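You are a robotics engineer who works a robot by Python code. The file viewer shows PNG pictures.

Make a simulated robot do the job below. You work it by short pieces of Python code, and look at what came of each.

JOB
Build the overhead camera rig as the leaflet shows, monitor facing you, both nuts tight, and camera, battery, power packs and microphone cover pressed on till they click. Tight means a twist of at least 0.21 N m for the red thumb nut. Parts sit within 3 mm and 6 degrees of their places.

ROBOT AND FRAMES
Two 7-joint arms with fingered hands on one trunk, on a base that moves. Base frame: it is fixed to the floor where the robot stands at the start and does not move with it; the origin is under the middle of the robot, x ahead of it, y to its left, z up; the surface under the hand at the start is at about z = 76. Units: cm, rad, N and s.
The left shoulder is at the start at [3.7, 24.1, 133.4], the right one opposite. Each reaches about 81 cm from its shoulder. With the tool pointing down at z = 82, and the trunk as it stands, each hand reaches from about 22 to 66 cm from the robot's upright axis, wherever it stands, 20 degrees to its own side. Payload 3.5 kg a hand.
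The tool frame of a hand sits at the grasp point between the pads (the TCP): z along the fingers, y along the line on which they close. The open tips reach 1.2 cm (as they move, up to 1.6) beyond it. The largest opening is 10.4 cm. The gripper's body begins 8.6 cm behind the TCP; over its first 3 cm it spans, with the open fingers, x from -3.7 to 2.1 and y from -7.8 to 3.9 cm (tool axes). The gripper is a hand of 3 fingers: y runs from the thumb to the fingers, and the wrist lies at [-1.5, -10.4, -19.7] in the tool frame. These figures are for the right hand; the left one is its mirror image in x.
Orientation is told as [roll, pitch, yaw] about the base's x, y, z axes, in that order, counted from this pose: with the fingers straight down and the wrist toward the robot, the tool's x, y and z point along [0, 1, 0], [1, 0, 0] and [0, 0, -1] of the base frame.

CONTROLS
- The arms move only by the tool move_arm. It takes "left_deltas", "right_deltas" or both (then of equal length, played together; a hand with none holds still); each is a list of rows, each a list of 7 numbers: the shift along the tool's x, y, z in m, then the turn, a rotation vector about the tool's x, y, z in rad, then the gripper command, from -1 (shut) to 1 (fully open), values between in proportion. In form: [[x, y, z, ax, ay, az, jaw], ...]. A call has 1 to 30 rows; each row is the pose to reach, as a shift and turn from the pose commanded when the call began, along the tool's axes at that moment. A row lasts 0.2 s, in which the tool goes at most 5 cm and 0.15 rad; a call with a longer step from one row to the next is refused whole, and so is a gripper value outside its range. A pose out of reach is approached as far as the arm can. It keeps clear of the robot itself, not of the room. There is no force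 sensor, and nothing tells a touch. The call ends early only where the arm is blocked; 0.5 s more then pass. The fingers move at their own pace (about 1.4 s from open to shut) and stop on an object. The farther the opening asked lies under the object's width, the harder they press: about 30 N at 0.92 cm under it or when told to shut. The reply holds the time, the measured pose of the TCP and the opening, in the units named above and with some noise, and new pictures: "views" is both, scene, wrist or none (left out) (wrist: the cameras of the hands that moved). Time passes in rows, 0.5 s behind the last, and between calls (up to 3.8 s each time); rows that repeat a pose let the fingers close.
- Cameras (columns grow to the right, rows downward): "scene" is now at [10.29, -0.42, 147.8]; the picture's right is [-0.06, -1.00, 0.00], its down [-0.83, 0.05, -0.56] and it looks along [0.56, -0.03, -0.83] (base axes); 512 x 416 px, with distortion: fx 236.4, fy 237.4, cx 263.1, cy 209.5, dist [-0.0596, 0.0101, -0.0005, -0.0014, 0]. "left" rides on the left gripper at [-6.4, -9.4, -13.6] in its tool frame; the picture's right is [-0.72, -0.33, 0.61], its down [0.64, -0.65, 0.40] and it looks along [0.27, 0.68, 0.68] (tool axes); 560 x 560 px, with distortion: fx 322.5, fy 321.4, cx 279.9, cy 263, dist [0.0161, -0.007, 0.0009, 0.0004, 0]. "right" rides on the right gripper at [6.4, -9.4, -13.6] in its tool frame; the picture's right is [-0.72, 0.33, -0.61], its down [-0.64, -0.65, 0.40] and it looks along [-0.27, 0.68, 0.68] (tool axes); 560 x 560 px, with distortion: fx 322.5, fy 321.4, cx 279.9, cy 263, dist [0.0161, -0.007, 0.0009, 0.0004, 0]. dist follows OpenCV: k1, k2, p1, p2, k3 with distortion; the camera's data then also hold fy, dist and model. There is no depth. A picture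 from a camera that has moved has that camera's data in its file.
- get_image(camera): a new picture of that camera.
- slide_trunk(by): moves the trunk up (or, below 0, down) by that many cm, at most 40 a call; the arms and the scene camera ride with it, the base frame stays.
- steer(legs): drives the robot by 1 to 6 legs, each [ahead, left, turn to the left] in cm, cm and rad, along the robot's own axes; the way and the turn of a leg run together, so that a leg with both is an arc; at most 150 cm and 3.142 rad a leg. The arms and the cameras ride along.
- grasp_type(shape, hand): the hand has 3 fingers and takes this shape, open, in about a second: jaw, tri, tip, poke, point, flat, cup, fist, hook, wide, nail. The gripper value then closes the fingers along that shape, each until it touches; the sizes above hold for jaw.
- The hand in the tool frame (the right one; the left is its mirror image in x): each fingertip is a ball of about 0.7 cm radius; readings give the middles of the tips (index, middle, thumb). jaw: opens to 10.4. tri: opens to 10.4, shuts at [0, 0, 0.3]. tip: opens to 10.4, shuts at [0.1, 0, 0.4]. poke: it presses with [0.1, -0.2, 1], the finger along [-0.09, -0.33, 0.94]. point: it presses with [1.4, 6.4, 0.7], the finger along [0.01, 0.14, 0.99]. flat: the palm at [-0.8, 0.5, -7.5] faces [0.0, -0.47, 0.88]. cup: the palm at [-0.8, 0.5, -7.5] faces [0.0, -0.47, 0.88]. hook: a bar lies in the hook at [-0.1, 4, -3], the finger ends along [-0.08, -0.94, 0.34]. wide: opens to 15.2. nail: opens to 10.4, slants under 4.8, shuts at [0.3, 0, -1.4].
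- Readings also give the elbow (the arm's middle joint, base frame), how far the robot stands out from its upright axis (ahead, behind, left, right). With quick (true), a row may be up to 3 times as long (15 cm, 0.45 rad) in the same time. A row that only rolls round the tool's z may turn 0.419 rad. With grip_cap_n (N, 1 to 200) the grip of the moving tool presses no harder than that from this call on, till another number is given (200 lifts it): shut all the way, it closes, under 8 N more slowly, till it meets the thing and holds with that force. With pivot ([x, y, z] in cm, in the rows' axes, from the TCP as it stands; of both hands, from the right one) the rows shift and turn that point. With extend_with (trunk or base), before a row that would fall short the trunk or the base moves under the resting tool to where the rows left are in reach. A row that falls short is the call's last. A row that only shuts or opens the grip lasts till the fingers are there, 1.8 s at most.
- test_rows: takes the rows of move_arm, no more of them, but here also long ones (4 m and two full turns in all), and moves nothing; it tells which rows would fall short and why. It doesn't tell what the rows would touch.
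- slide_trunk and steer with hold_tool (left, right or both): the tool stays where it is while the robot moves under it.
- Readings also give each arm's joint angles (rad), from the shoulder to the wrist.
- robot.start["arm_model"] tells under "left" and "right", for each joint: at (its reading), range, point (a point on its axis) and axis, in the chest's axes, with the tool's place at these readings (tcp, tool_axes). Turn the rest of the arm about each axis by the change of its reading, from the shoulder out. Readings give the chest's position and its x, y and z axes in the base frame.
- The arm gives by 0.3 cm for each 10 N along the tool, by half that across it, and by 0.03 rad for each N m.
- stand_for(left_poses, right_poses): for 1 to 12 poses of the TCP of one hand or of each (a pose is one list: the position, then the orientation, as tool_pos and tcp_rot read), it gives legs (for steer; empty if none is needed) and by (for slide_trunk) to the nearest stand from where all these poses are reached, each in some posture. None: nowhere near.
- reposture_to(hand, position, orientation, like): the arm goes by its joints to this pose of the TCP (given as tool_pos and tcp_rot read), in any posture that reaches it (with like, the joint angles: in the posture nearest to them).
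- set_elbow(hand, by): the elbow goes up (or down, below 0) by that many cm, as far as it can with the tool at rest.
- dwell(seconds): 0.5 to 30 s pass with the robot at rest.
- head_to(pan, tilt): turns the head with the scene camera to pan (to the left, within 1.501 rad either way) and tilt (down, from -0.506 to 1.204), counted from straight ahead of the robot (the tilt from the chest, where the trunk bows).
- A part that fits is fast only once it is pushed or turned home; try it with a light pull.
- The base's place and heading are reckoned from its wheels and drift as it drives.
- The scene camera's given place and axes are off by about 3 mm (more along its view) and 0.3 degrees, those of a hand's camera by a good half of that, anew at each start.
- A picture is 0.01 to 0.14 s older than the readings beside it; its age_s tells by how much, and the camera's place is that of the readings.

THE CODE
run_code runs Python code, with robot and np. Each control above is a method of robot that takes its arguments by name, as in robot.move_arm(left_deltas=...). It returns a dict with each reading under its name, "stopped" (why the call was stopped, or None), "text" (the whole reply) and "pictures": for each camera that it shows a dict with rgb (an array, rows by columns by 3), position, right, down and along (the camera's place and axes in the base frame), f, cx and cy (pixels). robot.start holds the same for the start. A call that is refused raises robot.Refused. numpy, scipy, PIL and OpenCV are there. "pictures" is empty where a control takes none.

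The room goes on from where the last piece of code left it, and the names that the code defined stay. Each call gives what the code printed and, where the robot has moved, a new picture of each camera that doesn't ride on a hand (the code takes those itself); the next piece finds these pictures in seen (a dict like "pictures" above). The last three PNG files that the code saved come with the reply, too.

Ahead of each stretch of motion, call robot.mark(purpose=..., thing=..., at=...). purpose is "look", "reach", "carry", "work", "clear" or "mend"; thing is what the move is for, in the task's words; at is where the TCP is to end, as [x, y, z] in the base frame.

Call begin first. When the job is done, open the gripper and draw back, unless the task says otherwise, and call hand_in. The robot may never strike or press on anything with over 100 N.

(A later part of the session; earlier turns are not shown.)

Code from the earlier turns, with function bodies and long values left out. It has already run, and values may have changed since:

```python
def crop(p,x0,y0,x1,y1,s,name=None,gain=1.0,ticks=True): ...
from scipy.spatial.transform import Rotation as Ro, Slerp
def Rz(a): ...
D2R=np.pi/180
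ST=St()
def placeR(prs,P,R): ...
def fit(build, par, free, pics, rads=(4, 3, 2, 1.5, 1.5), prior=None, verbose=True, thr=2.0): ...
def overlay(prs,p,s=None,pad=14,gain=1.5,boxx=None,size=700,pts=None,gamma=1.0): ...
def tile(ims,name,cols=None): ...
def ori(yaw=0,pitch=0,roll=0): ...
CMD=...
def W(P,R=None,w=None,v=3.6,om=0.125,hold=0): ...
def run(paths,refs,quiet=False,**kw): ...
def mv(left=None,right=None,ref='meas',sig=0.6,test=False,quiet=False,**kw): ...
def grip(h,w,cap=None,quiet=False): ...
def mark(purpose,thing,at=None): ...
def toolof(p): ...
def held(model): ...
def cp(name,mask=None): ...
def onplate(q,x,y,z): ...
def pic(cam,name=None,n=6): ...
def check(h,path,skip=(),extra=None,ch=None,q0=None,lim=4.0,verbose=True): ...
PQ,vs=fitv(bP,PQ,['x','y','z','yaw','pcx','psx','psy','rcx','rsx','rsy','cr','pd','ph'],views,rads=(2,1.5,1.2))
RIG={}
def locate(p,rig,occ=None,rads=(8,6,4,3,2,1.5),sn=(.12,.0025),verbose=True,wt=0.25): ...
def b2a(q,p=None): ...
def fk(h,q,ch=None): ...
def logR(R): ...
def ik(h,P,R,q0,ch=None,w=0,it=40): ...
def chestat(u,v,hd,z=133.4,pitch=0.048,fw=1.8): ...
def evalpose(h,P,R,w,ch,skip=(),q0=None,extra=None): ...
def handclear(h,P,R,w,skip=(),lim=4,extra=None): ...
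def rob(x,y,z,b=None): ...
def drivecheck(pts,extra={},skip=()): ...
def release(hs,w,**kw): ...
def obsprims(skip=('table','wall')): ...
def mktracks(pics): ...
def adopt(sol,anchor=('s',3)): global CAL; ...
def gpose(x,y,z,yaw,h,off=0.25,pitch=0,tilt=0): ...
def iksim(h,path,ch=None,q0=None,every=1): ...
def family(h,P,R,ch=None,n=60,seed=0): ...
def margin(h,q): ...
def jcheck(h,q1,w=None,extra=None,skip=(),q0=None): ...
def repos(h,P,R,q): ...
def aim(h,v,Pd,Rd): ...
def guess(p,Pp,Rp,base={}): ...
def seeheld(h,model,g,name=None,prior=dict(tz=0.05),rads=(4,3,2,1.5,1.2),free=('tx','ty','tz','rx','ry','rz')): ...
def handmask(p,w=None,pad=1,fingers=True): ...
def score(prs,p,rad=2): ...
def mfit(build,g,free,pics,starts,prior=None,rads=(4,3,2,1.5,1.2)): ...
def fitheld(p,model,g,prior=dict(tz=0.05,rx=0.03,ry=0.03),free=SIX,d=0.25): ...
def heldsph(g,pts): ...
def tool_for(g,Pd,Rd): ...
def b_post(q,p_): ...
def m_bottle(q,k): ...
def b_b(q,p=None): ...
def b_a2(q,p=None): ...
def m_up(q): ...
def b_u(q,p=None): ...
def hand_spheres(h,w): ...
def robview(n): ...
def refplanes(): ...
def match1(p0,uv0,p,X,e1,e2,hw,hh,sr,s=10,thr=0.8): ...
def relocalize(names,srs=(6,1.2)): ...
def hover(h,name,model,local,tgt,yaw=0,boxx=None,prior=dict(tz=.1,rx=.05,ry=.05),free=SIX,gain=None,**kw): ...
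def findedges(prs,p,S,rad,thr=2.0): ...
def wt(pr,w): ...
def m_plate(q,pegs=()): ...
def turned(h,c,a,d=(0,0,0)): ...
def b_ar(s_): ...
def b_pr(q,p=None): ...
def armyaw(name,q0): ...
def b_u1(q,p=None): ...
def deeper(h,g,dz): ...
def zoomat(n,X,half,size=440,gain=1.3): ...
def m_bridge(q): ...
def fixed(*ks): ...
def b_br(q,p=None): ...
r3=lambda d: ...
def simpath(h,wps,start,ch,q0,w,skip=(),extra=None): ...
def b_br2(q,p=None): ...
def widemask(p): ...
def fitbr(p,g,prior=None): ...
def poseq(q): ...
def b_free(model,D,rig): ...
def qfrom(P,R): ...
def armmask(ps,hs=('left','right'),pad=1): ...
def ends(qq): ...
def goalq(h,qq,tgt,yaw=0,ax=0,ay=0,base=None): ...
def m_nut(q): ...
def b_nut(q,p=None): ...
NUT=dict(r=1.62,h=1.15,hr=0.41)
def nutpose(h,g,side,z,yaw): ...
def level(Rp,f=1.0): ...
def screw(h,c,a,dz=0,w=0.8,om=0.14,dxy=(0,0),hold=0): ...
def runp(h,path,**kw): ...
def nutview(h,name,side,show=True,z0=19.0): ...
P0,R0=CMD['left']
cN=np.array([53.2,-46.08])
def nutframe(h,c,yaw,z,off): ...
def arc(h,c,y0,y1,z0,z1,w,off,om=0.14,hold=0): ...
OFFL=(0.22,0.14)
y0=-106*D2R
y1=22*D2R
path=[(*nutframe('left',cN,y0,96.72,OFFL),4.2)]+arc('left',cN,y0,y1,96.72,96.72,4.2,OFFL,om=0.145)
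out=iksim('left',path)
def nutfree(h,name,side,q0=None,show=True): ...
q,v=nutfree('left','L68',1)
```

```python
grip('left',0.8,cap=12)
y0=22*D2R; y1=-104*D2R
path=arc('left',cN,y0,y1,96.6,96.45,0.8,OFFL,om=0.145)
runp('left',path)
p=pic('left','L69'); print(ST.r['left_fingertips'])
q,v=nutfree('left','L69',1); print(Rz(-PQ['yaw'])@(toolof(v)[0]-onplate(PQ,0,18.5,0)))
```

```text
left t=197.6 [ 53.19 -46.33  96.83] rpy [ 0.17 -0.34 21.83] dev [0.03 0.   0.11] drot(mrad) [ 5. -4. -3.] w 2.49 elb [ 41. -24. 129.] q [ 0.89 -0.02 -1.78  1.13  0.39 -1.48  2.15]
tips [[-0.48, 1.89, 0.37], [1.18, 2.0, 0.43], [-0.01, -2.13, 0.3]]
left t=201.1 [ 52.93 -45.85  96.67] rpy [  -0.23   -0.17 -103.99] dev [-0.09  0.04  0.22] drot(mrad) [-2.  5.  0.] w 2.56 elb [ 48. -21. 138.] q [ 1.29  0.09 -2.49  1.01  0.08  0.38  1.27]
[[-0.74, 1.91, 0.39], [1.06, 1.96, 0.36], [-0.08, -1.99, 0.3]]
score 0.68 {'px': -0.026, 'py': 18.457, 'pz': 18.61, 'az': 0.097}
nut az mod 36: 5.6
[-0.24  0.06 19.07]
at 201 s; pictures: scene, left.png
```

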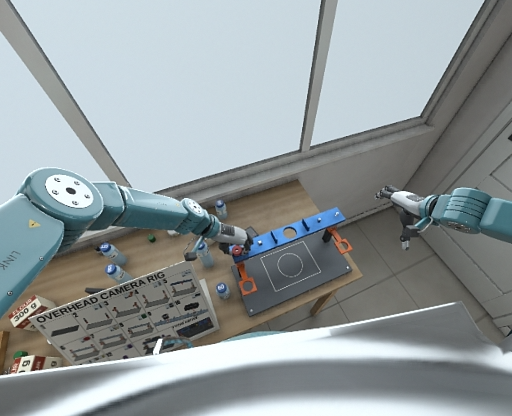

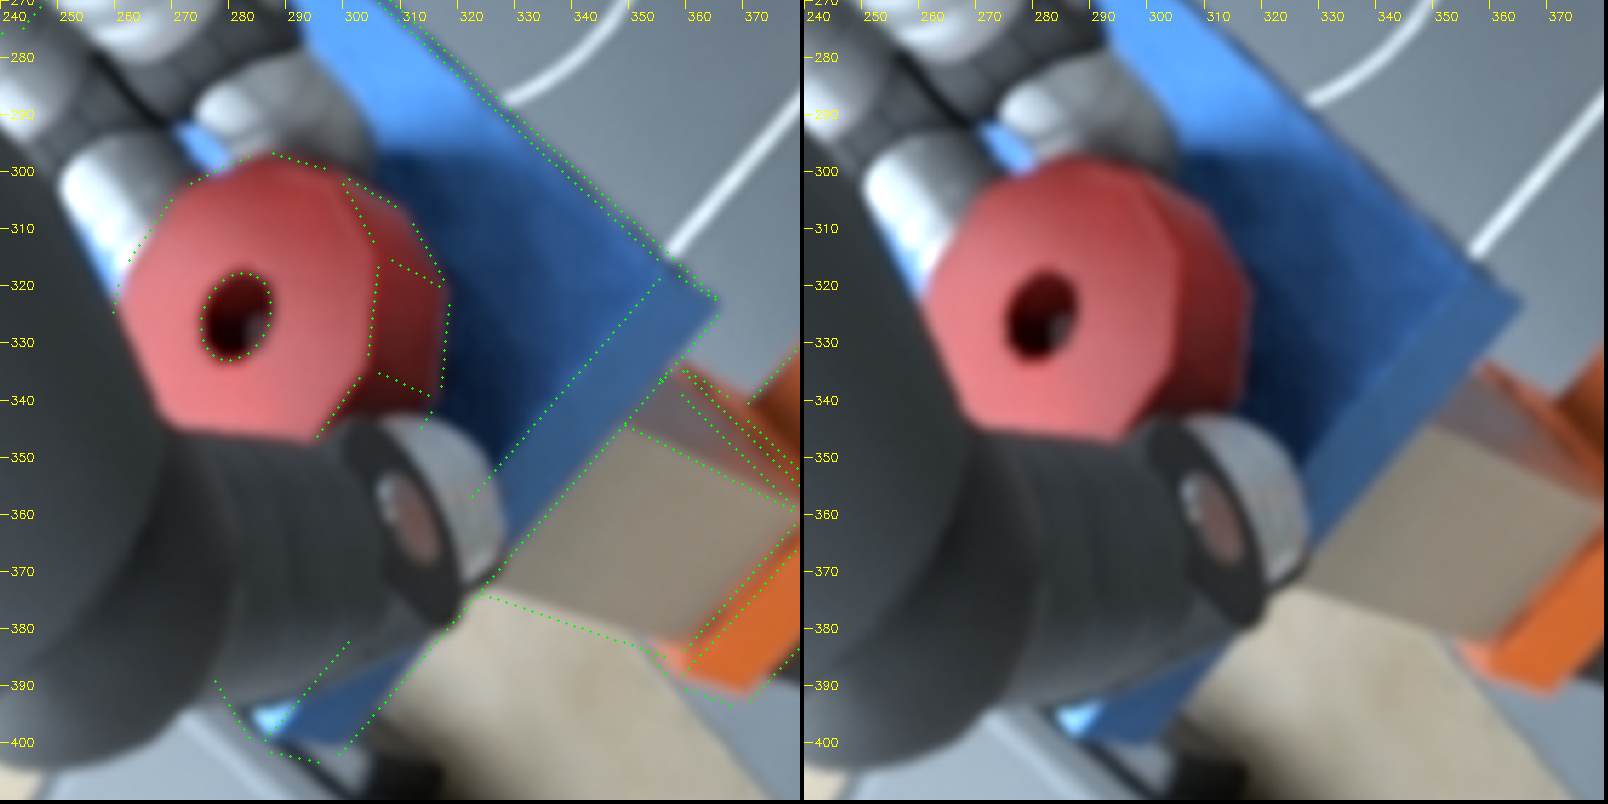

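```python
for n in['L65','L66','L67','L68','L69']:
    q,v=nutfree('left',n,1,show=False); print(n,Rz(-PQ['yaw'])@(toolof(v)[0]-onplate(PQ,0,18.5,0)),Rz(-PQ['yaw'])@(toolof(cp(n))[0]-onplate(PQ,0,18.5,0)))
    q,v=nutfree('left',n,1,show=False,q0=dict(q,px=0,py=18.5)); 
tile([crop(cp(n),250,290,330,370,7.5,gain=1.8) for n in['L66','L67','L69']],'a.png')
```

```text
score 0.72 {'px': -0.039, 'py': 18.51, 'pz': 19.055, 'az': -0.212}
nut az mod 36: 23.9
L65 [-0.17  0.17 20.14] [ 0.01  0.25 20.2 ]
score 0.72 {'px': -0.035, 'py': 18.506, 'pz': 19.051, 'az': -0.218}
nut az mod 36: 23.5
score 0.73 {'px': -0.044, 'py': 18.497, 'pz': 18.735, 'az': 0.424}
nut az mod 36: 24.3
L66 [-0.13  0.13 19.69] [ 0.05  0.1  19.95]
score 0.73 {'px': -0.045, 'py': 18.496, 'pz': 18.734, 'az': 1.052}
nut az mod 36: 24.3
score 0.73 {'px': -0.044, 'py': 18.504, 'pz': 18.743, 'az': 0.414}
nut az mod 36: 23.7
L67 [-0.12  0.17 19.64] [ 0.08  0.19 19.78]
score 0.73 {'px': -0.044, 'py': 18.504, 'pz': 18.744, 'az': 1.041}
nut az mod 36: 23.7
score 0.62 {'px': -0.073, 'py': 18.611, 'pz': 18.89, 'az': 0.423}
nut az mod 36: 24.3
L68 [-0.14 -0.2  19.51] [-0.04 -0.28 19.58]
score 0.62 {'px': -0.075, 'py': 18.608, 'pz': 18.898, 'az': 0.419}
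nut az mod 36: 24.0
score 0.68 {'px': -0.026, 'py': 18.457, 'pz': 18.61, 'az': 0.097}
nut az mod 36: 5.6
L69 [-0.24  0.06 19.07] [-0.03  0.34 19.61]
score 0.68 {'px': -0.026, 'py': 18.457, 'pz': 18.61, 'az': 0.097}
nut az mod 36: 5.6
at 201 s; pictures: a.png
```

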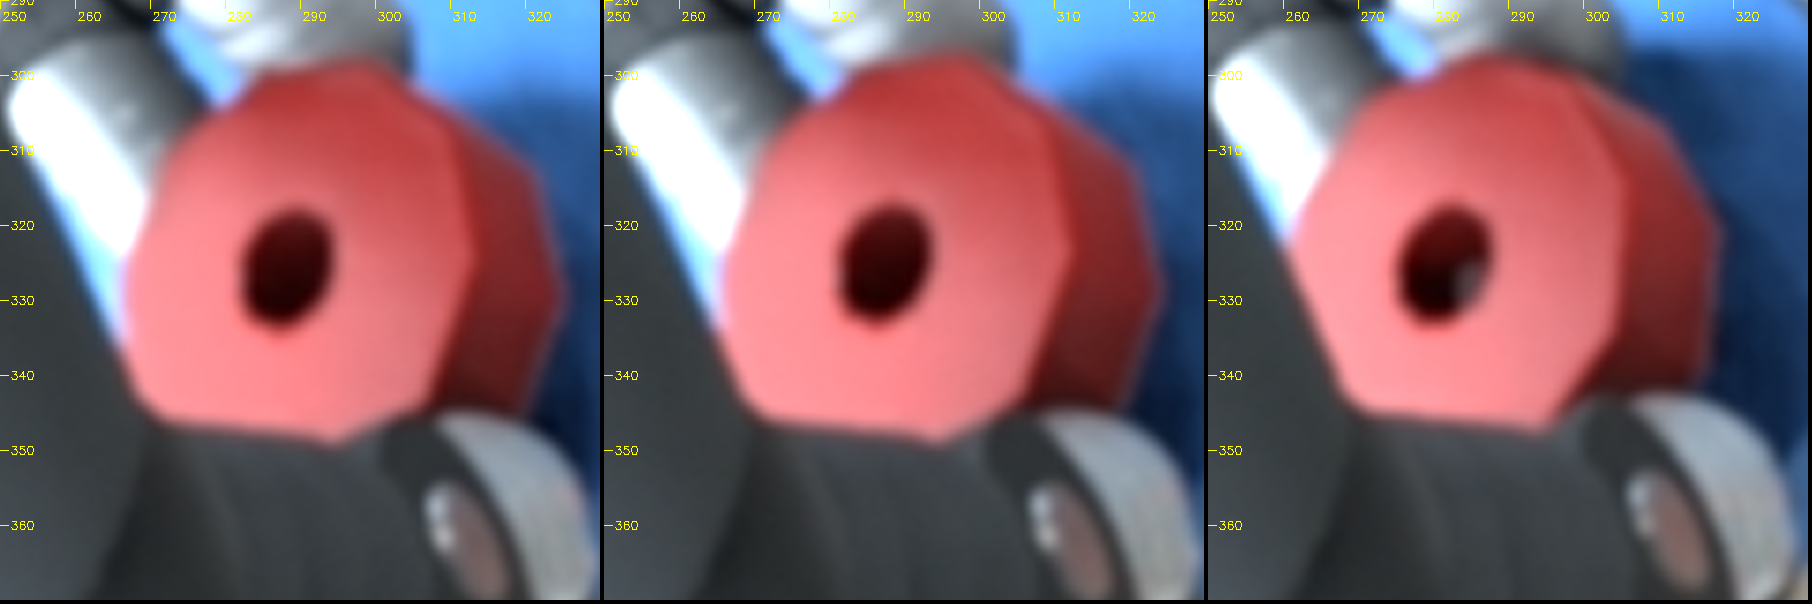

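```python
print({k:v for k,v in ST.r.items() if 'allow' in k})
for y1 in(40,50,60):
    path=arc('left',cN,-104*D2R,y1*D2R,96.8,96.8,4.2,OFFL,om=0.145); out=iksim('left',path); print(y1,out[-1][0],max(o[1] for o in out),len(path))
    print('  ',run({'left':path},{'left':CMD['left']},test=True) if 0 else '')
import inspect
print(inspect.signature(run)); print(robot.test_rows.__doc__)
def rowsof(h,path,ref):
    P0,R0=ref; rows=[]
    for P,R,w in path: rows.append([*(R0.T@(P-P0)/100),*Ro.from_matrix(R0.T@R).as_rotvec(),float(np.clip(2*w/10.4-1,-1,1))])
    return [[float(x) for x in r] for r in rows]
for y1 in(40,50,60):
    path=arc('left',cN,-104*D2R,y1*D2R,96.8,96.8,4.2,OFFL,om=0.145)
    print(y1,robot.test_rows(left_deltas=rowsof('left',path,CMD['left']))['text'][:300])
for y1 in(-112,-120,-128):
    path=arc('left',cN,-104*D2R,y1*D2R,96.5,96.5,0.8,OFFL,om=0.07)
    print(y1,robot.test_rows(left_deltas=rowsof('left',path,CMD['left']))['text'][:300])
```

```text
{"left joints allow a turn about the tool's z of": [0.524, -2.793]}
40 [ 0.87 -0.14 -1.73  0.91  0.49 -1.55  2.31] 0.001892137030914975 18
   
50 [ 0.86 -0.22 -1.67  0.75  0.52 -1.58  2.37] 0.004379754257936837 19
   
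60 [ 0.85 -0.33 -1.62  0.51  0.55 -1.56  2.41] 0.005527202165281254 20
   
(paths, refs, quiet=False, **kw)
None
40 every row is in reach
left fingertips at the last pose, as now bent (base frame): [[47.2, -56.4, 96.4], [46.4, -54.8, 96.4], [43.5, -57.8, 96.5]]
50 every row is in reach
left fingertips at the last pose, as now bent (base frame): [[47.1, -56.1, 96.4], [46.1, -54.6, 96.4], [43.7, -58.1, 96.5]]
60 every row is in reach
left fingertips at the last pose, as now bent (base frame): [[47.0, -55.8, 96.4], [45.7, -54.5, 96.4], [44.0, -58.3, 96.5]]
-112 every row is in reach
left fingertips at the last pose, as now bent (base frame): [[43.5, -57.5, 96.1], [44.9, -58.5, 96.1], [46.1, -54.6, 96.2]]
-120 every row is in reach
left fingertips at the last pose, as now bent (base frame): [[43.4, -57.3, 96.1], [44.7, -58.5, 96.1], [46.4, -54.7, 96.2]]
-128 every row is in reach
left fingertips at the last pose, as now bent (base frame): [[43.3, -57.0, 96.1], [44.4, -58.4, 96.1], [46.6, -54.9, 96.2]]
at 201 s; pictures: scene
```

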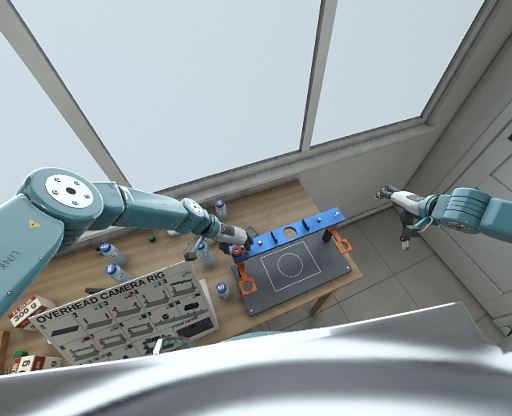

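```python
def stroke(h,c,ya,yb,z0,z1,off,cap=12,wo=4.2):
    R=CMD[h][1]; y0=np.arctan2(R[1,1],R[0,1])
    release([h],wo,quiet=True)
    runp(h,arc(h,c,y0,ya,CMD[h][0][2]+0.15,z0+0.05,wo,off,om=0.145))
    grip(h,0.8,cap=cap)
    runp(h,arc(h,c,ya,yb,z0-0.05,z1,0.8,off,om=0.145))
    print(ST.r[h+'_fingertips'])
print(check('left',arc('left',cN,-104*D2R,48*D2R,96.8,96.8,4.2,OFFL)+arc('left',cN,48*D2R,-118*D2R,96.8,96.5,3,OFFL),skip=('upL',)))
stroke('left',cN,48*D2R,-118*D2R,96.72,96.45,OFFL)
p=pic('left','L70')
q,v=nutfree('left','L70',1); print(Rz(-PQ['yaw'])@(toolof(v)[0]-onplate(PQ,0,18.5,0)),'expect az',(5.6-166)%36)
```

```text
0.91,  0.49, -1.55,  2.31]), np.float64(0.0016593702936275522), array([[ 18.5 , -21.7 , 149.05],
       [ 20.19, -15.21, 149.05],
       [ 26.46, -18.15, 143.22],
       [ 39.83, -27.56, 129.56],
       [ 42.86, -34.78, 124.43],
       [ 44.27, -51.91, 116.5 ],
       [ 46.8 , -49.78, 112.12]])), (array([ 0.89, -0.08, -1.77,  1.02,  0.46, -1.52,  2.25]), np.float64(0.001106455295867243), array([[ 18.5 , -21.7 , 149.05],
       [ 20.19, -15.21, 149.05],
       [ 26.72, -17.69, 143.29],
       [ 40.72, -26.06, 129.58],
       [ 43.27, -33.45, 124.45],
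       [ 43.55, -50.63, 116.49],
       [ 46.35, -48.86, 112.1 ]])), (array([ 0.9 , -0.03, -1.81,  1.11,  0.43, -1.47,  2.19]), np.float64(0.0008662304468315779), array([[ 18.5 , -21.7 , 149.05],
       [ 20.19, -15.21, 149.05],
       [ 26.95, -17.28, 143.4 ],
       [ 41.56, -24.67, 129.76],
       [ 43.7 , -32.16, 124.57],
       [ 43.02, -49.26, 116.48],
       [ 46.03, -47.9 , 112.09]])), (array([ 0.93,  0.01, -1.85,  1.19,  0.41, -1.42,  2.13]), np.float64(0.0007414368198155354), array([[ 18.5 , -21.7 , 149.05],
       [ 20.19, -15.21, 149.05],
       [ 27.18, -16.9 , 143.55],
       [ 42.35, -23.38, 130.08],
       [ 44.15, -30.89, 124.79],
       [ 42.68, -47.83, 116.46],
       [ 45.85, -46.89, 112.07]])), (array([ 0.95,  0.06, -1.89,  1.26,  0.38, -1.35,  2.07]), np.float64(0.0006704024259630772), array([[ 18.5 , -21.7 , 149.05],
       [ 20.19, -15.21, 149.05],
       [ 27.39, -16.54, 143.73],
       [ 43.11, -22.17, 130.49],
       [ 44.64, -29.65, 125.09],
       [ 42.54, -46.37, 116.45],
       [ 45.81, -45.87, 112.06]])), (array([ 0.97,  0.1 , -1.93,  1.31,  0.35, -1.27,  2.  ]), np.float64(0.0006303809573202488), array([[ 18.5 , -21.7 , 149.05],
       [ 20.19, -15.21, 149.05],
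       [ 27.58, -16.21, 143.93],
       [ 43.82, -21.03, 131.  ],
       [ 45.15, -28.45, 125.45],
       [ 42.6 , -44.9 , 116.43],
       [ 45.91, -44.86, 112.04]])), (array([ 1.  ,  0.14, -1.97,  1.36,  0.32, -1.19,  1.94]), np.float64(0.00061499349083904), array([[ 18.5 , -21.7 , 149.05],
       [ 20.19, -15.21, 149.05],
       [ 27.76, -15.91, 144.14],
       [ 44.48, -19.99, 131.58],
       [ 45.7 , -27.29, 125.86],
       [ 42.87, -43.45, 116.42],
       [ 46.15, -43.87, 112.03]])), (array([ 1.03,  0.17, -2.01,  1.39,  0.3 , -1.09,  1.87]), np.float64(0.000629417042038032), array([[ 18.5 , -21.7 , 149.05],
       [ 20.19, -15.21, 149.05],
       [ 27.93, -15.63, 144.37],
       [ 45.09, -19.04, 132.22],
       [ 46.28, -26.2 , 126.32],
       [ 43.33, -42.06, 116.41],
       [ 46.52, -42.92, 112.01]])), (array([ 1.05,  0.2 , -2.04,  1.42,  0.28, -0.99,  1.8 ]), np.float64(0.0006879254890986204), array([[ 18.5 , -21.7 , 149.05],
       [ 20.19, -15.21, 149.05],
       [ 28.08, -15.4 , 144.62],
       [ 45.65, -18.2 , 132.9 ],
       [ 46.89, -25.21, 126.82],
       [ 43.97, -40.74, 116.39],
       [ 47.02, -42.03, 112.  ]])), (array([ 1.08,  0.23, -2.08,  1.43,  0.26, -0.88,  1.72]), np.float64(0.0008056054504795392), array([[ 18.5 , -21.7 , 149.05],
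       [ 20.19, -15.21, 149.05],
       [ 28.21, -15.21, 144.87],
       [ 46.16, -17.52, 133.62],
       [ 47.52, -24.34, 127.36],
       [ 44.8 , -39.52, 116.38],
       [ 47.63, -41.22, 111.99]])), (array([ 1.11,  0.24, -2.12,  1.43,  0.25, -0.76,  1.65]), np.float64(0.0009860640811955026), array([[ 18.5 , -21.7 , 149.05],
       [ 20.19, -15.21, 149.05],
       [ 28.34, -15.07, 145.12],
       [ 46.63, -17.02, 134.38],
       [ 48.17, -23.63, 127.93],
       [ 45.78, -38.43, 116.36],
       [ 48.35, -40.5 , 111.97]])), (array([ 1.15,  0.25, -2.16,  1.42,  0.25, -0.64,  1.57]), np.float64(0.0012132476243542007), array([[ 18.5 , -21.7 , 149.05],
       [ 20.19, -15.21, 149.05],
       [ 28.46, -15.01, 145.39],
       [ 47.07, -16.76, 135.16],
       [ 48.86, -23.12, 128.54],
       [ 46.9 , -37.48, 116.35],
       [ 49.16, -39.89, 111.96]])), (array([ 1.18,  0.26, -2.2 ,  1.4 ,  0.25, -0.5 ,  1.5 ]), np.float64(0.0014364842639680044), array([[ 18.5 , -21.7 , 149.05],
       [ 20.19, -15.21, 149.05],
       [ 28.58, -15.04, 145.66],
       [ 47.48, -16.77, 135.98],
       [ 49.56, -22.86, 129.18],
       [ 48.14, -36.69, 116.33],
       [ 50.05, -39.39, 111.94]])), (array([ 1.22,  0.24, -2.26,  1.37,  0.26, -0.37,  1.43]), np.float64(0.0015178934653004767), array([[ 18.5 , -21.7 , 149.05],
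       [ 20.19, -15.21, 149.05],
       [ 28.69, -15.16, 145.94],
       [ 47.84, -17.1 , 136.81],
       [ 50.26, -22.89, 129.87],
       [ 49.48, -36.09, 116.32],
       [ 51.  , -39.02, 111.93]])), (array([ 1.25,  0.22, -2.32,  1.32,  0.26, -0.23,  1.38]), np.float64(0.0013081596330360957), array([[ 18.5 , -21.7 , 149.05],
       [ 20.19, -15.21, 149.05],
       [ 28.78, -15.39, 146.21],
       [ 48.13, -17.74, 137.62],
       [ 50.93, -23.19, 130.54],
       [ 50.89, -35.67, 116.31],
       [ 52.  , -38.79, 111.91]])), (array([ 1.28,  0.19, -2.38,  1.27,  0.25, -0.08,  1.33]), np.float64(0.0010298131941306457), array([[ 18.5 , -21.7 , 149.05],
       [ 20.19, -15.21, 149.05],
       [ 28.84, -15.69, 146.44],
       [ 48.3 , -18.61, 138.28],
       [ 51.53, -23.73, 131.14],
       [ 52.35, -35.45, 116.29],
       [ 53.01, -38.69, 111.9 ]])), (array([ 1.3 ,  0.16, -2.44,  1.2 ,  0.23,  0.06,  1.3 ]), np.float64(0.0011825273878344547), array([[ 18.5 , -21.7 , 149.05],
       [ 20.19, -15.21, 149.05],
       [ 28.86, -16.02, 146.59],
       [ 48.32, -19.59, 138.68],
       [ 52.01, -24.41, 131.56],
       [ 53.82, -35.44, 116.28],
       [ 54.03, -38.74, 111.89]])), (array([ 1.31,  0.12, -2.48,  1.12,  0.2 ,  0.2 ,  1.27]), np.float64(0.001594060153558551), array([[ 18.5 , -21.7 , 149.05],
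       [ 20.19, -15.21, 149.05],
       [ 28.84, -16.34, 146.63],
       [ 48.18, -20.57, 138.77],
       [ 52.38, -25.14, 131.76],
       [ 55.27, -35.62, 116.26],
       [ 55.03, -38.92, 111.87]])), (array([ 1.3 ,  0.08, -2.51,  1.03,  0.15,  0.35,  1.23]), np.float64(0.0018075324359314608), array([[ 18.5 , -21.7 , 149.05],
       [ 20.19, -15.21, 149.05],
       [ 28.77, -16.67, 146.58],
       [ 47.89, -21.56, 138.55],
       [ 52.61, -25.93, 131.75],
       [ 56.69, -36.01, 116.25],
       [ 56.  , -39.24, 111.86]])), (array([ 1.28,  0.04, -2.53,  0.93,  0.11,  0.5 ,  1.19]), np.float64(0.0022629728010176487), array([[ 18.5 , -21.7 , 149.05],
       [ 20.19, -15.21, 149.05],
       [ 28.66, -17.  , 146.42],
       [ 47.43, -22.6 , 138.03],
       [ 52.7 , -26.8 , 131.54],
       [ 58.04, -36.58, 116.24],
       [ 56.91, -39.69, 111.84]])), (array([ 1.25,  0.  , -2.55,  0.8 ,  0.06,  0.65,  1.14]), np.float64(0.0037595944407049103), array([[ 18.5 , -21.7 , 149.05],
       [ 20.19, -15.21, 149.05],
       [ 28.49, -17.36, 146.17],
       [ 46.74, -23.73, 137.2 ],
       [ 52.59, -27.78, 131.12],
       [ 59.3 , -37.34, 116.22],
       [ 57.75, -40.26, 111.83]])), (array([ 1.25,  0.  , -2.55,  0.8 ,  0.06,  0.65,  1.14]), np.float64(0.0037595944407049103), array([[ 18.5 , -21.7 , 149.05],
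       [ 20.19, -15.21, 149.05],
       [ 28.49, -17.36, 146.17],
       [ 46.74, -23.73, 137.2 ],
       [ 52.59, -27.78, 131.12],
       [ 59.3 , -37.34, 116.22],
       [ 57.75, -40.26, 111.83]]))])
left t=207.0 [ 53.17 -46.4   96.84] rpy [ 0.23  0.29 48.02] dev [-0.1  -0.07  0.07] drot(mrad) [-1.  6.  0.] w 4.2 elb [ 38. -29. 129.] q [ 0.81 -0.21 -1.56  0.78  0.39 -1.6   2.31]
left t=208.3 [ 53.28 -46.17  96.76] rpy [ 0.11  0.23 47.85] dev [ 0.01  0.16 -0.01] drot(mrad) [-2.  4. -3.] w 2.32 elb [ 38. -29. 129.] q [ 0.81 -0.2  -1.56  0.78  0.39 -1.6   2.31]
tips [[-0.59, 1.78, 0.37], [1.1, 1.91, 0.4], [-0.01, -2.17, 0.28]]
left t=212.7 [ 52.96 -45.78  96.63] rpy [  -0.29   -0.06 -118.08] dev [-0.11  0.07  0.18] drot(mrad) [ 1.  5. -1.] w 2.29 elb [ 47. -23. 137.] q [ 1.23  0.04 -2.44  0.8  -0.11  0.65  1.23]
[[-0.64, 1.66, 0.42], [1.1, 1.91, 0.4], [-0.07, -2.13, 0.26]]
score 0.68 {'px': 0.084, 'py': 18.465, 'pz': 18.561, 'az': 0.399}
nut az mod 36: 22.9
[-0.22  0.06 19.07] expect az 19.599999999999994
at 213 s; pictures: scene, left.png
```

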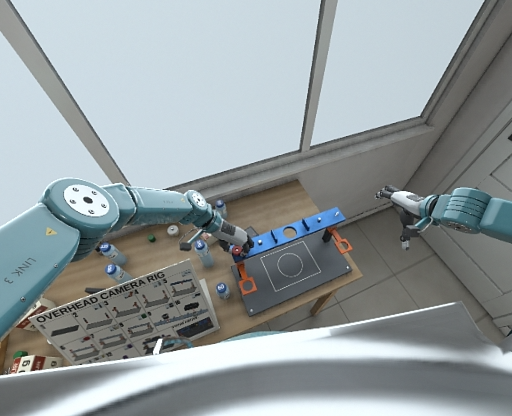

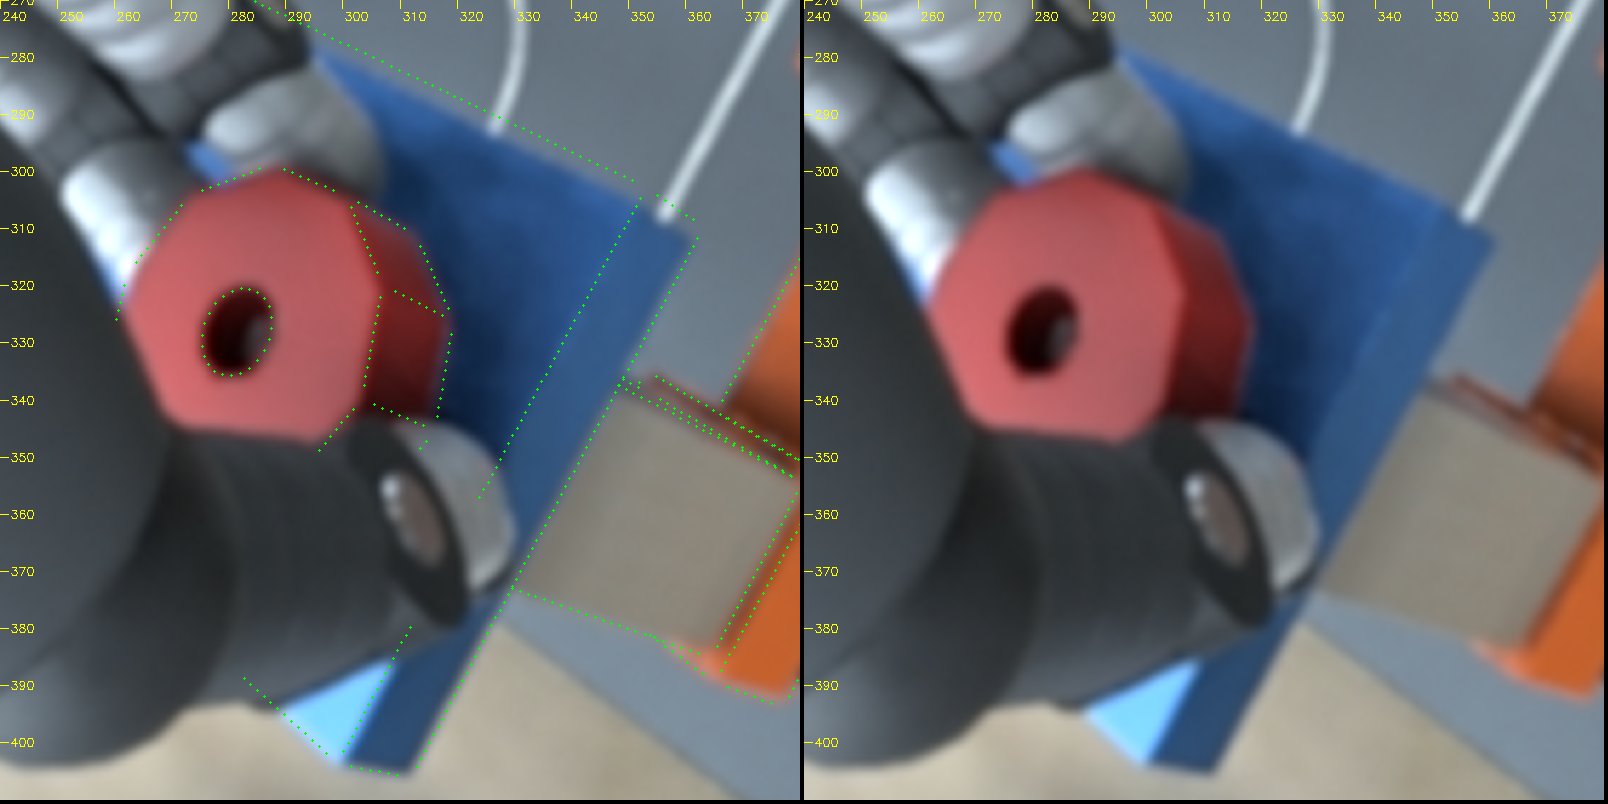

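```python
def yawof(h): R=CMD[h][1]; return np.arctan2(R[1,1],R[0,1])
def look_nut(h,name,side,show=False):
    p=pic(h,name); q,v=nutfree(h,name,side,show=show); P,R=toolof(v); y=np.arctan2(R[1,1],R[0,1])/D2R
    print(name,'hand yaw %.1f'%y,'in-hand az %.1f'%((q['az']/D2R-y)%36),'tcp',Rz(-PQ['yaw'])@(P-onplate(PQ,0,18.5*side,0)),ST.r[h+'_fingertips']); return q,v
release(['left'],4.2,quiet=True)
runp('left',arc('left',cN,yawof('left'),48*D2R,96.6,96.75,4.2,OFFL,om=0.145))
look_nut('left','L71',1)
grip('left',0.8,cap=12)
look_nut('left','L72',1)
runp('left',arc('left',cN,48*D2R,32*D2R,96.65,96.6,0.8,OFFL,om=0.145))
look_nut('left','L73',1)
tile([crop(cp(n),240,280,340,380,6.2,gain=1.8) for n in['L71','L72','L73']],'a.png')
```

```text
left t=218.7 [ 53.09 -46.33  96.72] rpy [ 0.11 -0.06 48.13] dev [-0.18  0.   -0.03] drot(mrad) [2. 1. 2.] w 4.23 elb [ 38. -29. 129.] q [ 0.81 -0.21 -1.58  0.77  0.4  -1.6   2.31]
score 0.60 {'px': -0.085, 'py': 18.549, 'pz': 18.632, 'az': 0.354}
nut az mod 36: 20.3
L71 hand yaw 48.2 in-hand az 8.1 tcp [-0.12 -0.43 19.52] [[-0.58, 2.81, 0.43], [1.14, 2.84, 0.42], [-0.02, -2.95, 0.29]]
left t=220.0 [ 53.12 -46.28  96.7 ] rpy [ 0.23 -0.11 47.9 ] dev [-0.15  0.05 -0.05] drot(mrad) [ 4.  2. -2.] w 2.58 elb [ 38. -29. 129.] q [ 0.81 -0.21 -1.58  0.77  0.4  -1.6   2.31]
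tips [[-0.57, 1.92, 0.4], [1.09, 1.98, 0.42], [0.01, -2.13, 0.33]]
score 0.55 {'px': -0.12, 'py': 18.531, 'pz': 18.712, 'az': 0.552}
nut az mod 36: 31.7
L72 hand yaw 47.9 in-hand az 19.8 tcp [ 0.02 -0.29 19.47] [[-0.57, 1.92, 0.4], [1.09, 1.98, 0.42], [0.01, -2.13, 0.33]]
left t=220.8 [ 53.12 -46.3   96.68] rpy [ 0.    0.06 32.03] dev [-0.08  0.04  0.08] drot(mrad) [-1.  1.  1.] w 2.46 elb [ 40. -26. 128.] q [ 0.82 -0.08 -1.65  1.01  0.34 -1.54  2.18]
score 0.62 {'px': -0.042, 'py': 18.506, 'pz': 18.554, 'az': 0.719}
nut az mod 36: 5.2
L73 hand yaw 32.1 in-hand az 9.1 tcp [-0.04 -0.44 19.47] [[-0.57, 1.92, 0.4], [1.09, 1.98, 0.42], [0.01, -2.13, 0.33]]
at 221 s; pictures: scene, a.png
```

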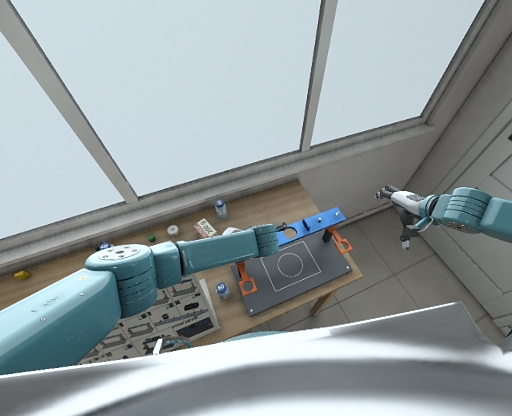

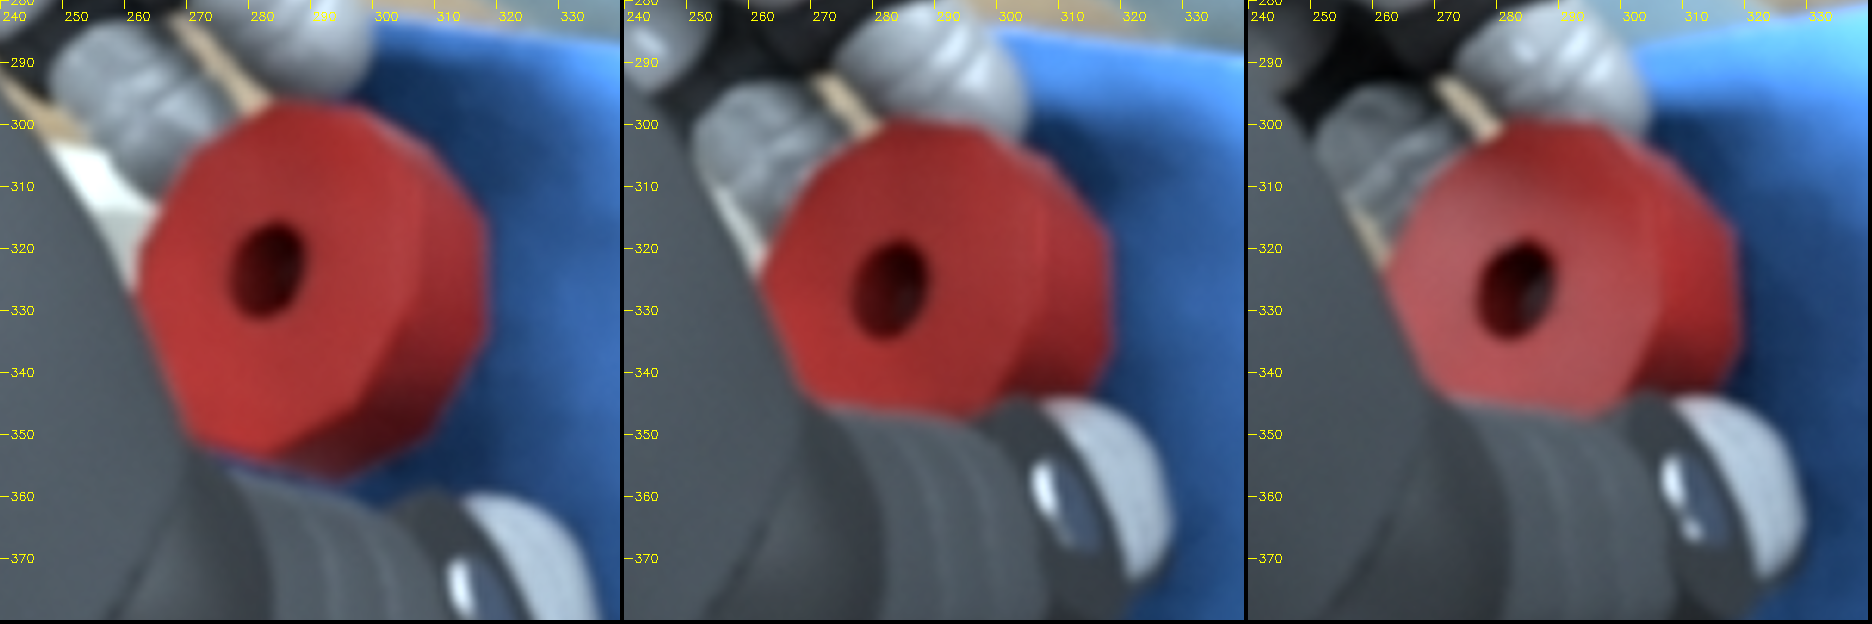

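```python
runp('left',arc('left',cN,32*D2R,-118*D2R,96.55,96.35,0.8,OFFL,om=0.145))
look_nut('left','L74',1)
tile([crop(cp(n),240,280,380,420,4.5,gain=1.6) for n in['L73','L70','L74']],'a.png')
```

```text
left t=225.1 [ 53.02 -45.76  96.54] rpy [  -0.23    0.11 -118.14] dev [-0.05  0.09  0.19] drot(mrad) [ 4.  3. -2.] w 2.51 elb [ 47. -24. 137.] q [ 1.25  0.   -2.53  0.81  0.03  0.65  1.17]
score 0.72 {'px': 0.036, 'py': 18.467, 'pz': 18.555, 'az': 0.009}
nut az mod 36: 0.5
L74 hand yaw -117.2 in-hand az 9.8 tcp [-0.17  0.15 19.12] [[-0.7, 1.8, 0.39], [1.09, 1.98, 0.42], [-0.06, -1.9, 0.35]]
at 225 s; pictures: scene, a.png
```

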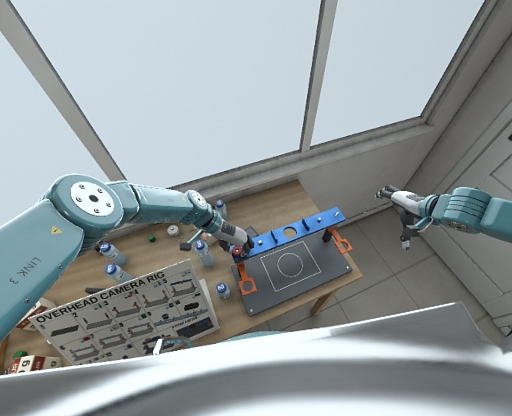

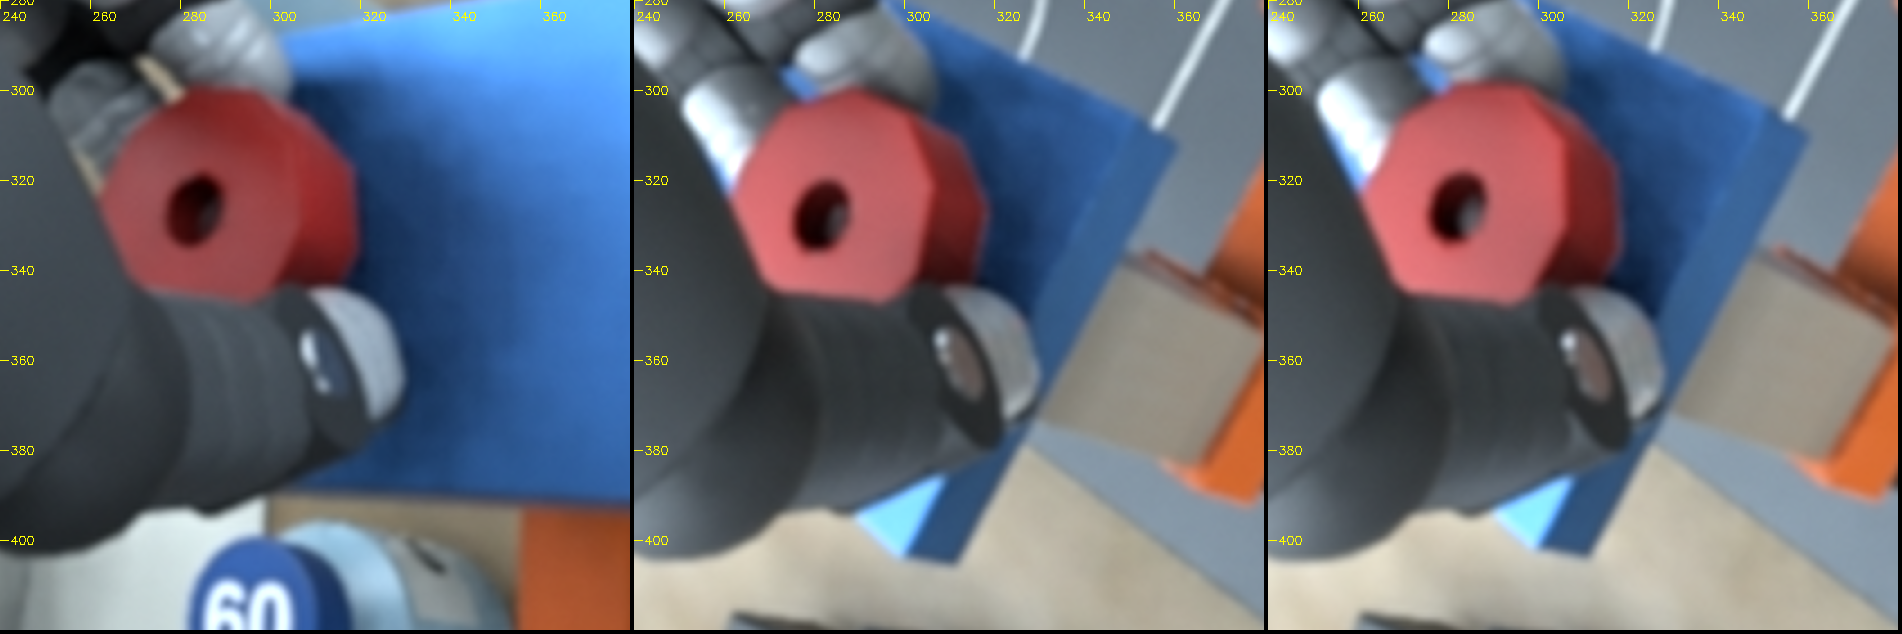

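```python
def stroke(h,c,ya,yb,z0,z1,off,cap=12,wo=4.2,name=None,side=1):
    y0=yawof(h)
    runp(h,[(*CMD[h],wo)]+arc(h,c,y0,ya,CMD[h][0][2]+0.12,z0+0.05,wo,off,om=0.145),quiet=True)
    if name: pic(h,name+'a')
    runp(h,[(*CMD[h],0.8)]+arc(h,c,ya,yb,z0-0.05,z1,0.8,off,om=0.145),grip_cap_n=cap)
    if name: 
        q,v=nutfree(h,name+'a',side,show=False); P,R=toolof(v); print('  before: in-hand az %.1f'%((q['az']-np.arctan2(R[1,1],R[0,1]))/D2R%36))
        look_nut(h,name,side)
stroke('left',cN,48*D2R,-118*D2R,96.62,96.35,OFFL,name='L75')
stroke('left',cN,48*D2R,-118*D2R,96.6,96.33,OFFL,name='L76')
tile([crop(cp(n),250,285,350,385,4.6,gain=1.6) for n in['L75a','L75','L76a','L76']],'a.png')
```

```text
left t=236.2 [ 53.01 -45.85  96.54] rpy [  -0.06    0.06 -118.2 ] dev [-0.06  0.01  0.19] drot(mrad) [ 1.  0. -3.] w 2.56 elb [ 47. -23. 137.] q [ 1.23  0.03 -2.44  0.8  -0.1   0.65  1.22]
score 0.61 {'px': -0.056, 'py': 18.527, 'pz': 18.488, 'az': 0.015}
nut az mod 36: 0.9
  before: in-hand az 25.0
score 0.70 {'px': 0.068, 'py': 18.469, 'pz': 18.512, 'az': 0.351}
nut az mod 36: 20.1
L75 hand yaw -117.3 in-hand az 29.5 tcp [-0.1   0.1  19.08] [[-0.64, 1.89, 0.39], [1.14, 1.88, 0.46], [0.11, -1.96, 0.23]]
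left t=247.0 [ 52.96 -45.74  96.58] rpy [  -0.34   -0.34 -117.85] dev [-0.11  0.11  0.25] drot(mrad) [-2.  8.  3.] w 2.37 elb [ 47. -23. 137.] q [ 1.24  0.03 -2.46  0.81 -0.07  0.65  1.21]
score 0.62 {'px': -0.061, 'py': 18.532, 'pz': 18.418, 'az': 0.283}
nut az mod 36: 16.2
  before: in-hand az 4.2
score 0.66 {'px': 0.03, 'py': 18.482, 'pz': 18.464, 'az': -0.078}
nut az mod 36: 31.6
L76 hand yaw -117.2 in-hand az 4.7 tcp [-0.27  0.08 19.14] [[-0.61, 1.76, 0.39], [1.13, 1.87, 0.46], [-0.03, -2.03, 0.3]]
at 247 s; pictures: scene, a.png
```

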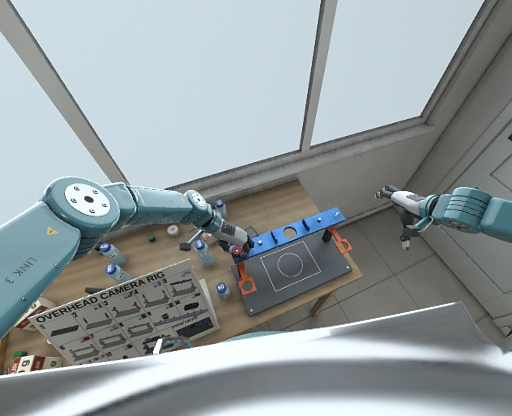

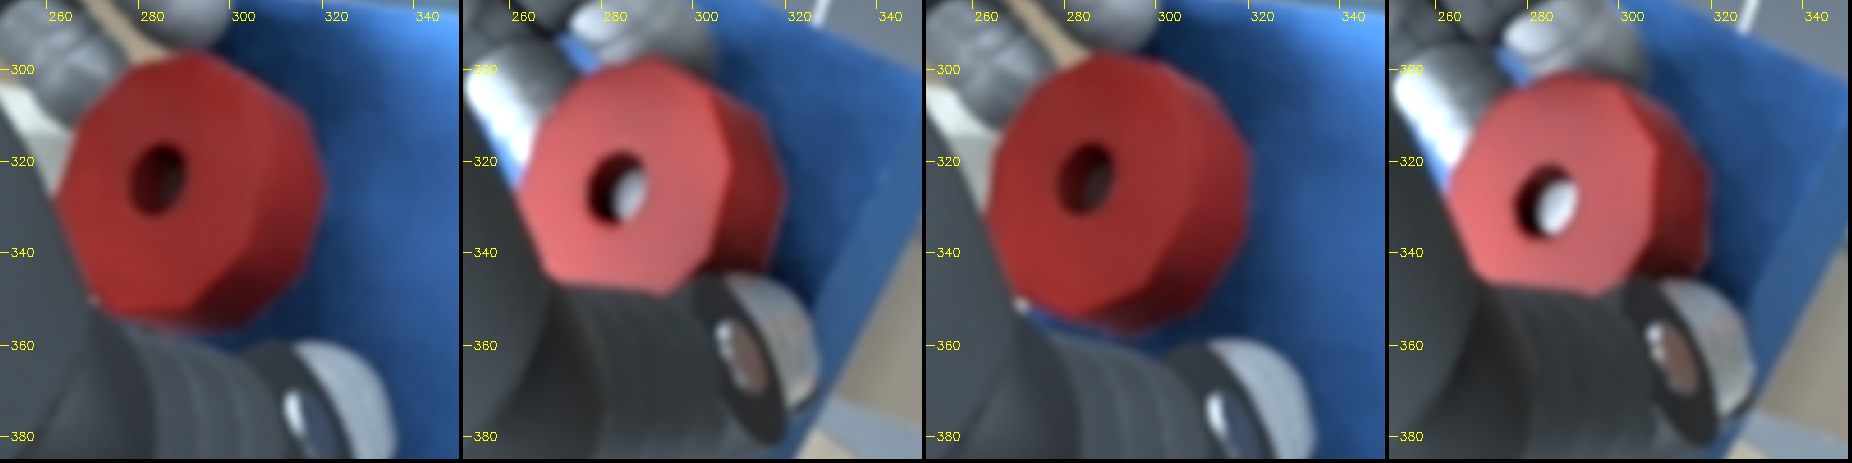

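```python
stroke('left',cN,48*D2R,-118*D2R,96.62,96.48,OFFL,name='L77')
stroke('left',cN,48*D2R,-118*D2R,96.6,96.48,OFFL,name='L78')
tile([crop(cp(n),250,285,350,385,4.6,gain=1.6) for n in['L77a','L77','L78a','L78']],'a.png')
```

```text
left t=258.1 [ 53.03 -45.87  96.51] rpy [  -0.06   -0.23 -117.97] dev [-0.05 -0.02  0.03] drot(mrad) [-3.  3.  1.] w 2.45 elb [ 47. -23. 137.] q [ 1.24  0.03 -2.47  0.82 -0.06  0.64  1.21]
score 0.60 {'px': 0.001, 'py': 18.515, 'pz': 18.401, 'az': 0.513}
nut az mod 36: 29.4
  before: in-hand az 17.5
score 0.66 {'px': 0.023, 'py': 18.49, 'pz': 18.403, 'az': 0.287}
nut az mod 36: 16.4
L77 hand yaw -117.1 in-hand az 25.5 tcp [-0.12  0.08 19.14] [[-0.56, 1.86, 0.35], [1.03, 1.93, 0.39], [0.03, -2.04, 0.28]]
left t=269.2 [ 53.13 -45.83  96.6 ] rpy [   0.06    0.   -118.31] dev [0.06 0.03 0.12] drot(mrad) [-0. -1. -5.] w 2.53 elb [ 47. -23. 137.] q [ 1.24  0.03 -2.46  0.82 -0.09  0.64  1.22]
score 0.59 {'px': 0.043, 'py': 18.511, 'pz': 18.289, 'az': 0.207}
nut az mod 36: 11.9
  before: in-hand az 36.0
score 0.60 {'px': 0.042, 'py': 18.476, 'pz': 18.364, 'az': 0.461}
nut az mod 36: 26.4
L78 hand yaw -117.4 in-hand az 35.8 tcp [-0.07  0.1  19.15] [[-0.69, 1.87, 0.43], [1.15, 1.94, 0.38], [-0.03, -2.1, 0.36]]
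at 269 s; pictures: scene, a.png
```

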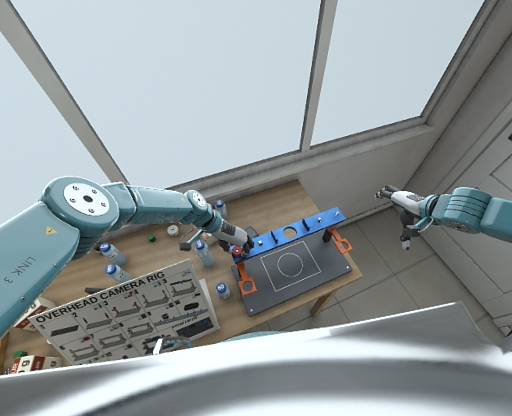

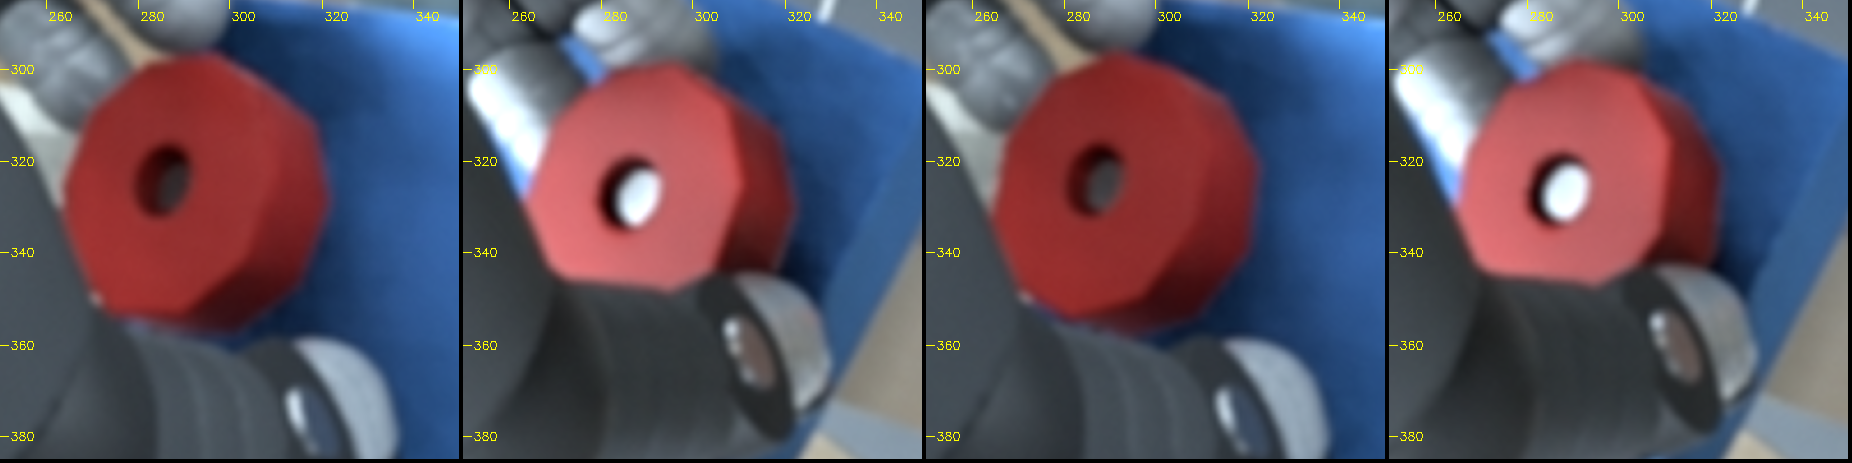

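```python
def inaz(h,name):
    p=handmask(cp(name),fingers=False); g0=dict(NUT,tx=0.2 if h=='left' else -0.2,ty=0.15,tz=0.95,rx=0,ry=0,rz=0); best=None
    for a in np.arange(0,36,6)*D2R:
        for tz in(0.75,1.15):
            g=fit(held(m_nut),dict(g0,rz=a,tz=tz),['tx','ty','tz','rz'],[p],rads=(5,3,2,1.5,1.2),prior=dict(tz=.3),verbose=False); s=score(held(m_nut)(g,p),p)
            if best is None or s>best[0]: best=(s,g)
    s,g=best; az=(-g['rz']/D2R)%36
    print(name,'score %.2f in-hand az %.1f t'%(s,az),np.array([g['tx'],g['ty'],g['tz']])); return az
NI=[79]
def nm(h): NI[0]+=1; return h[0].upper()+str(NI[0])
def stroke3(h,c,ya,yb,z0,z1,off,cap=12,wo=4.2,parts=3,back=True):
    if back: runp(h,[(*CMD[h],wo)]+arc(h,c,yawof(h),ya,CMD[h][0][2]+0.1,z0+0.05,wo,off,om=0.145),quiet=True)
    ys=np.r_[ya,ya-0.14,np.linspace(ya-0.14,yb,parts+1)[1:]]; zs=np.linspace(z0-0.05,z1,len(ys)); names=[]; a0=None
    for i in range(len(ys)-1):
        pre=[(*CMD[h],0.8)] if i==0 else []
        runp(h,pre+arc(h,c,ys[i],ys[i+1],zs[i],zs[i+1],0.8,off,om=0.145),grip_cap_n=cap)
        n=nm(h); pic(h,n); names.append(n); az=inaz(h,n)
        if a0 is not None and abs((az-a0+18)%36-18)>4: print('LAG',(az-a0+18)%36-18); break
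        a0=az
    return names
ns=stroke3('left',cN,48*D2R,-118*D2R,96.58,96.45,OFFL)
tile([crop(cp(n),250,285,350,385,4.6,gain=1.6) for n in ns],'a.png')
```

```text
left t=276.3 [ 53.21 -46.27  96.57] rpy [ 0.4  -0.17 39.77] dev [-0.03  0.07  0.06] drot(mrad) [ 7.  2. -4.] w 2.64 elb [ 39. -27. 128.] q [ 0.79 -0.14 -1.58  0.9   0.33 -1.58  2.23]
L80 score 0.55 in-hand az 23.5 t [0.25 0.29 1.11]
left t=278.1 [ 53.01 -46.18  96.63] rpy [ -0.06  -0.06 -12.6 ] dev [-0.01  0.08  0.14] drot(mrad) [-1. -1.  1.] w 2.65 elb [ 43. -18. 129.] q [ 0.88  0.2  -1.8   1.38  0.2  -1.16  1.74]
L81 score 0.62 in-hand az 21.4 t [0.27 0.23 1.03]
left t=279.9 [ 52.96 -46.1   96.49] rpy [  0.11   0.   -65.43] dev [ 0.02 -0.05  0.02] drot(mrad) [ 1. -2. -2.] w 2.65 elb [ 47. -16. 135.] q [ 1.15  0.29 -2.13  1.35  0.42 -0.36  1.12]
L82 score 0.61 in-hand az 16.0 t [0.24 0.11 0.92]
LAG -5.442861241892622
at 280 s; pictures: scene, a.png
```

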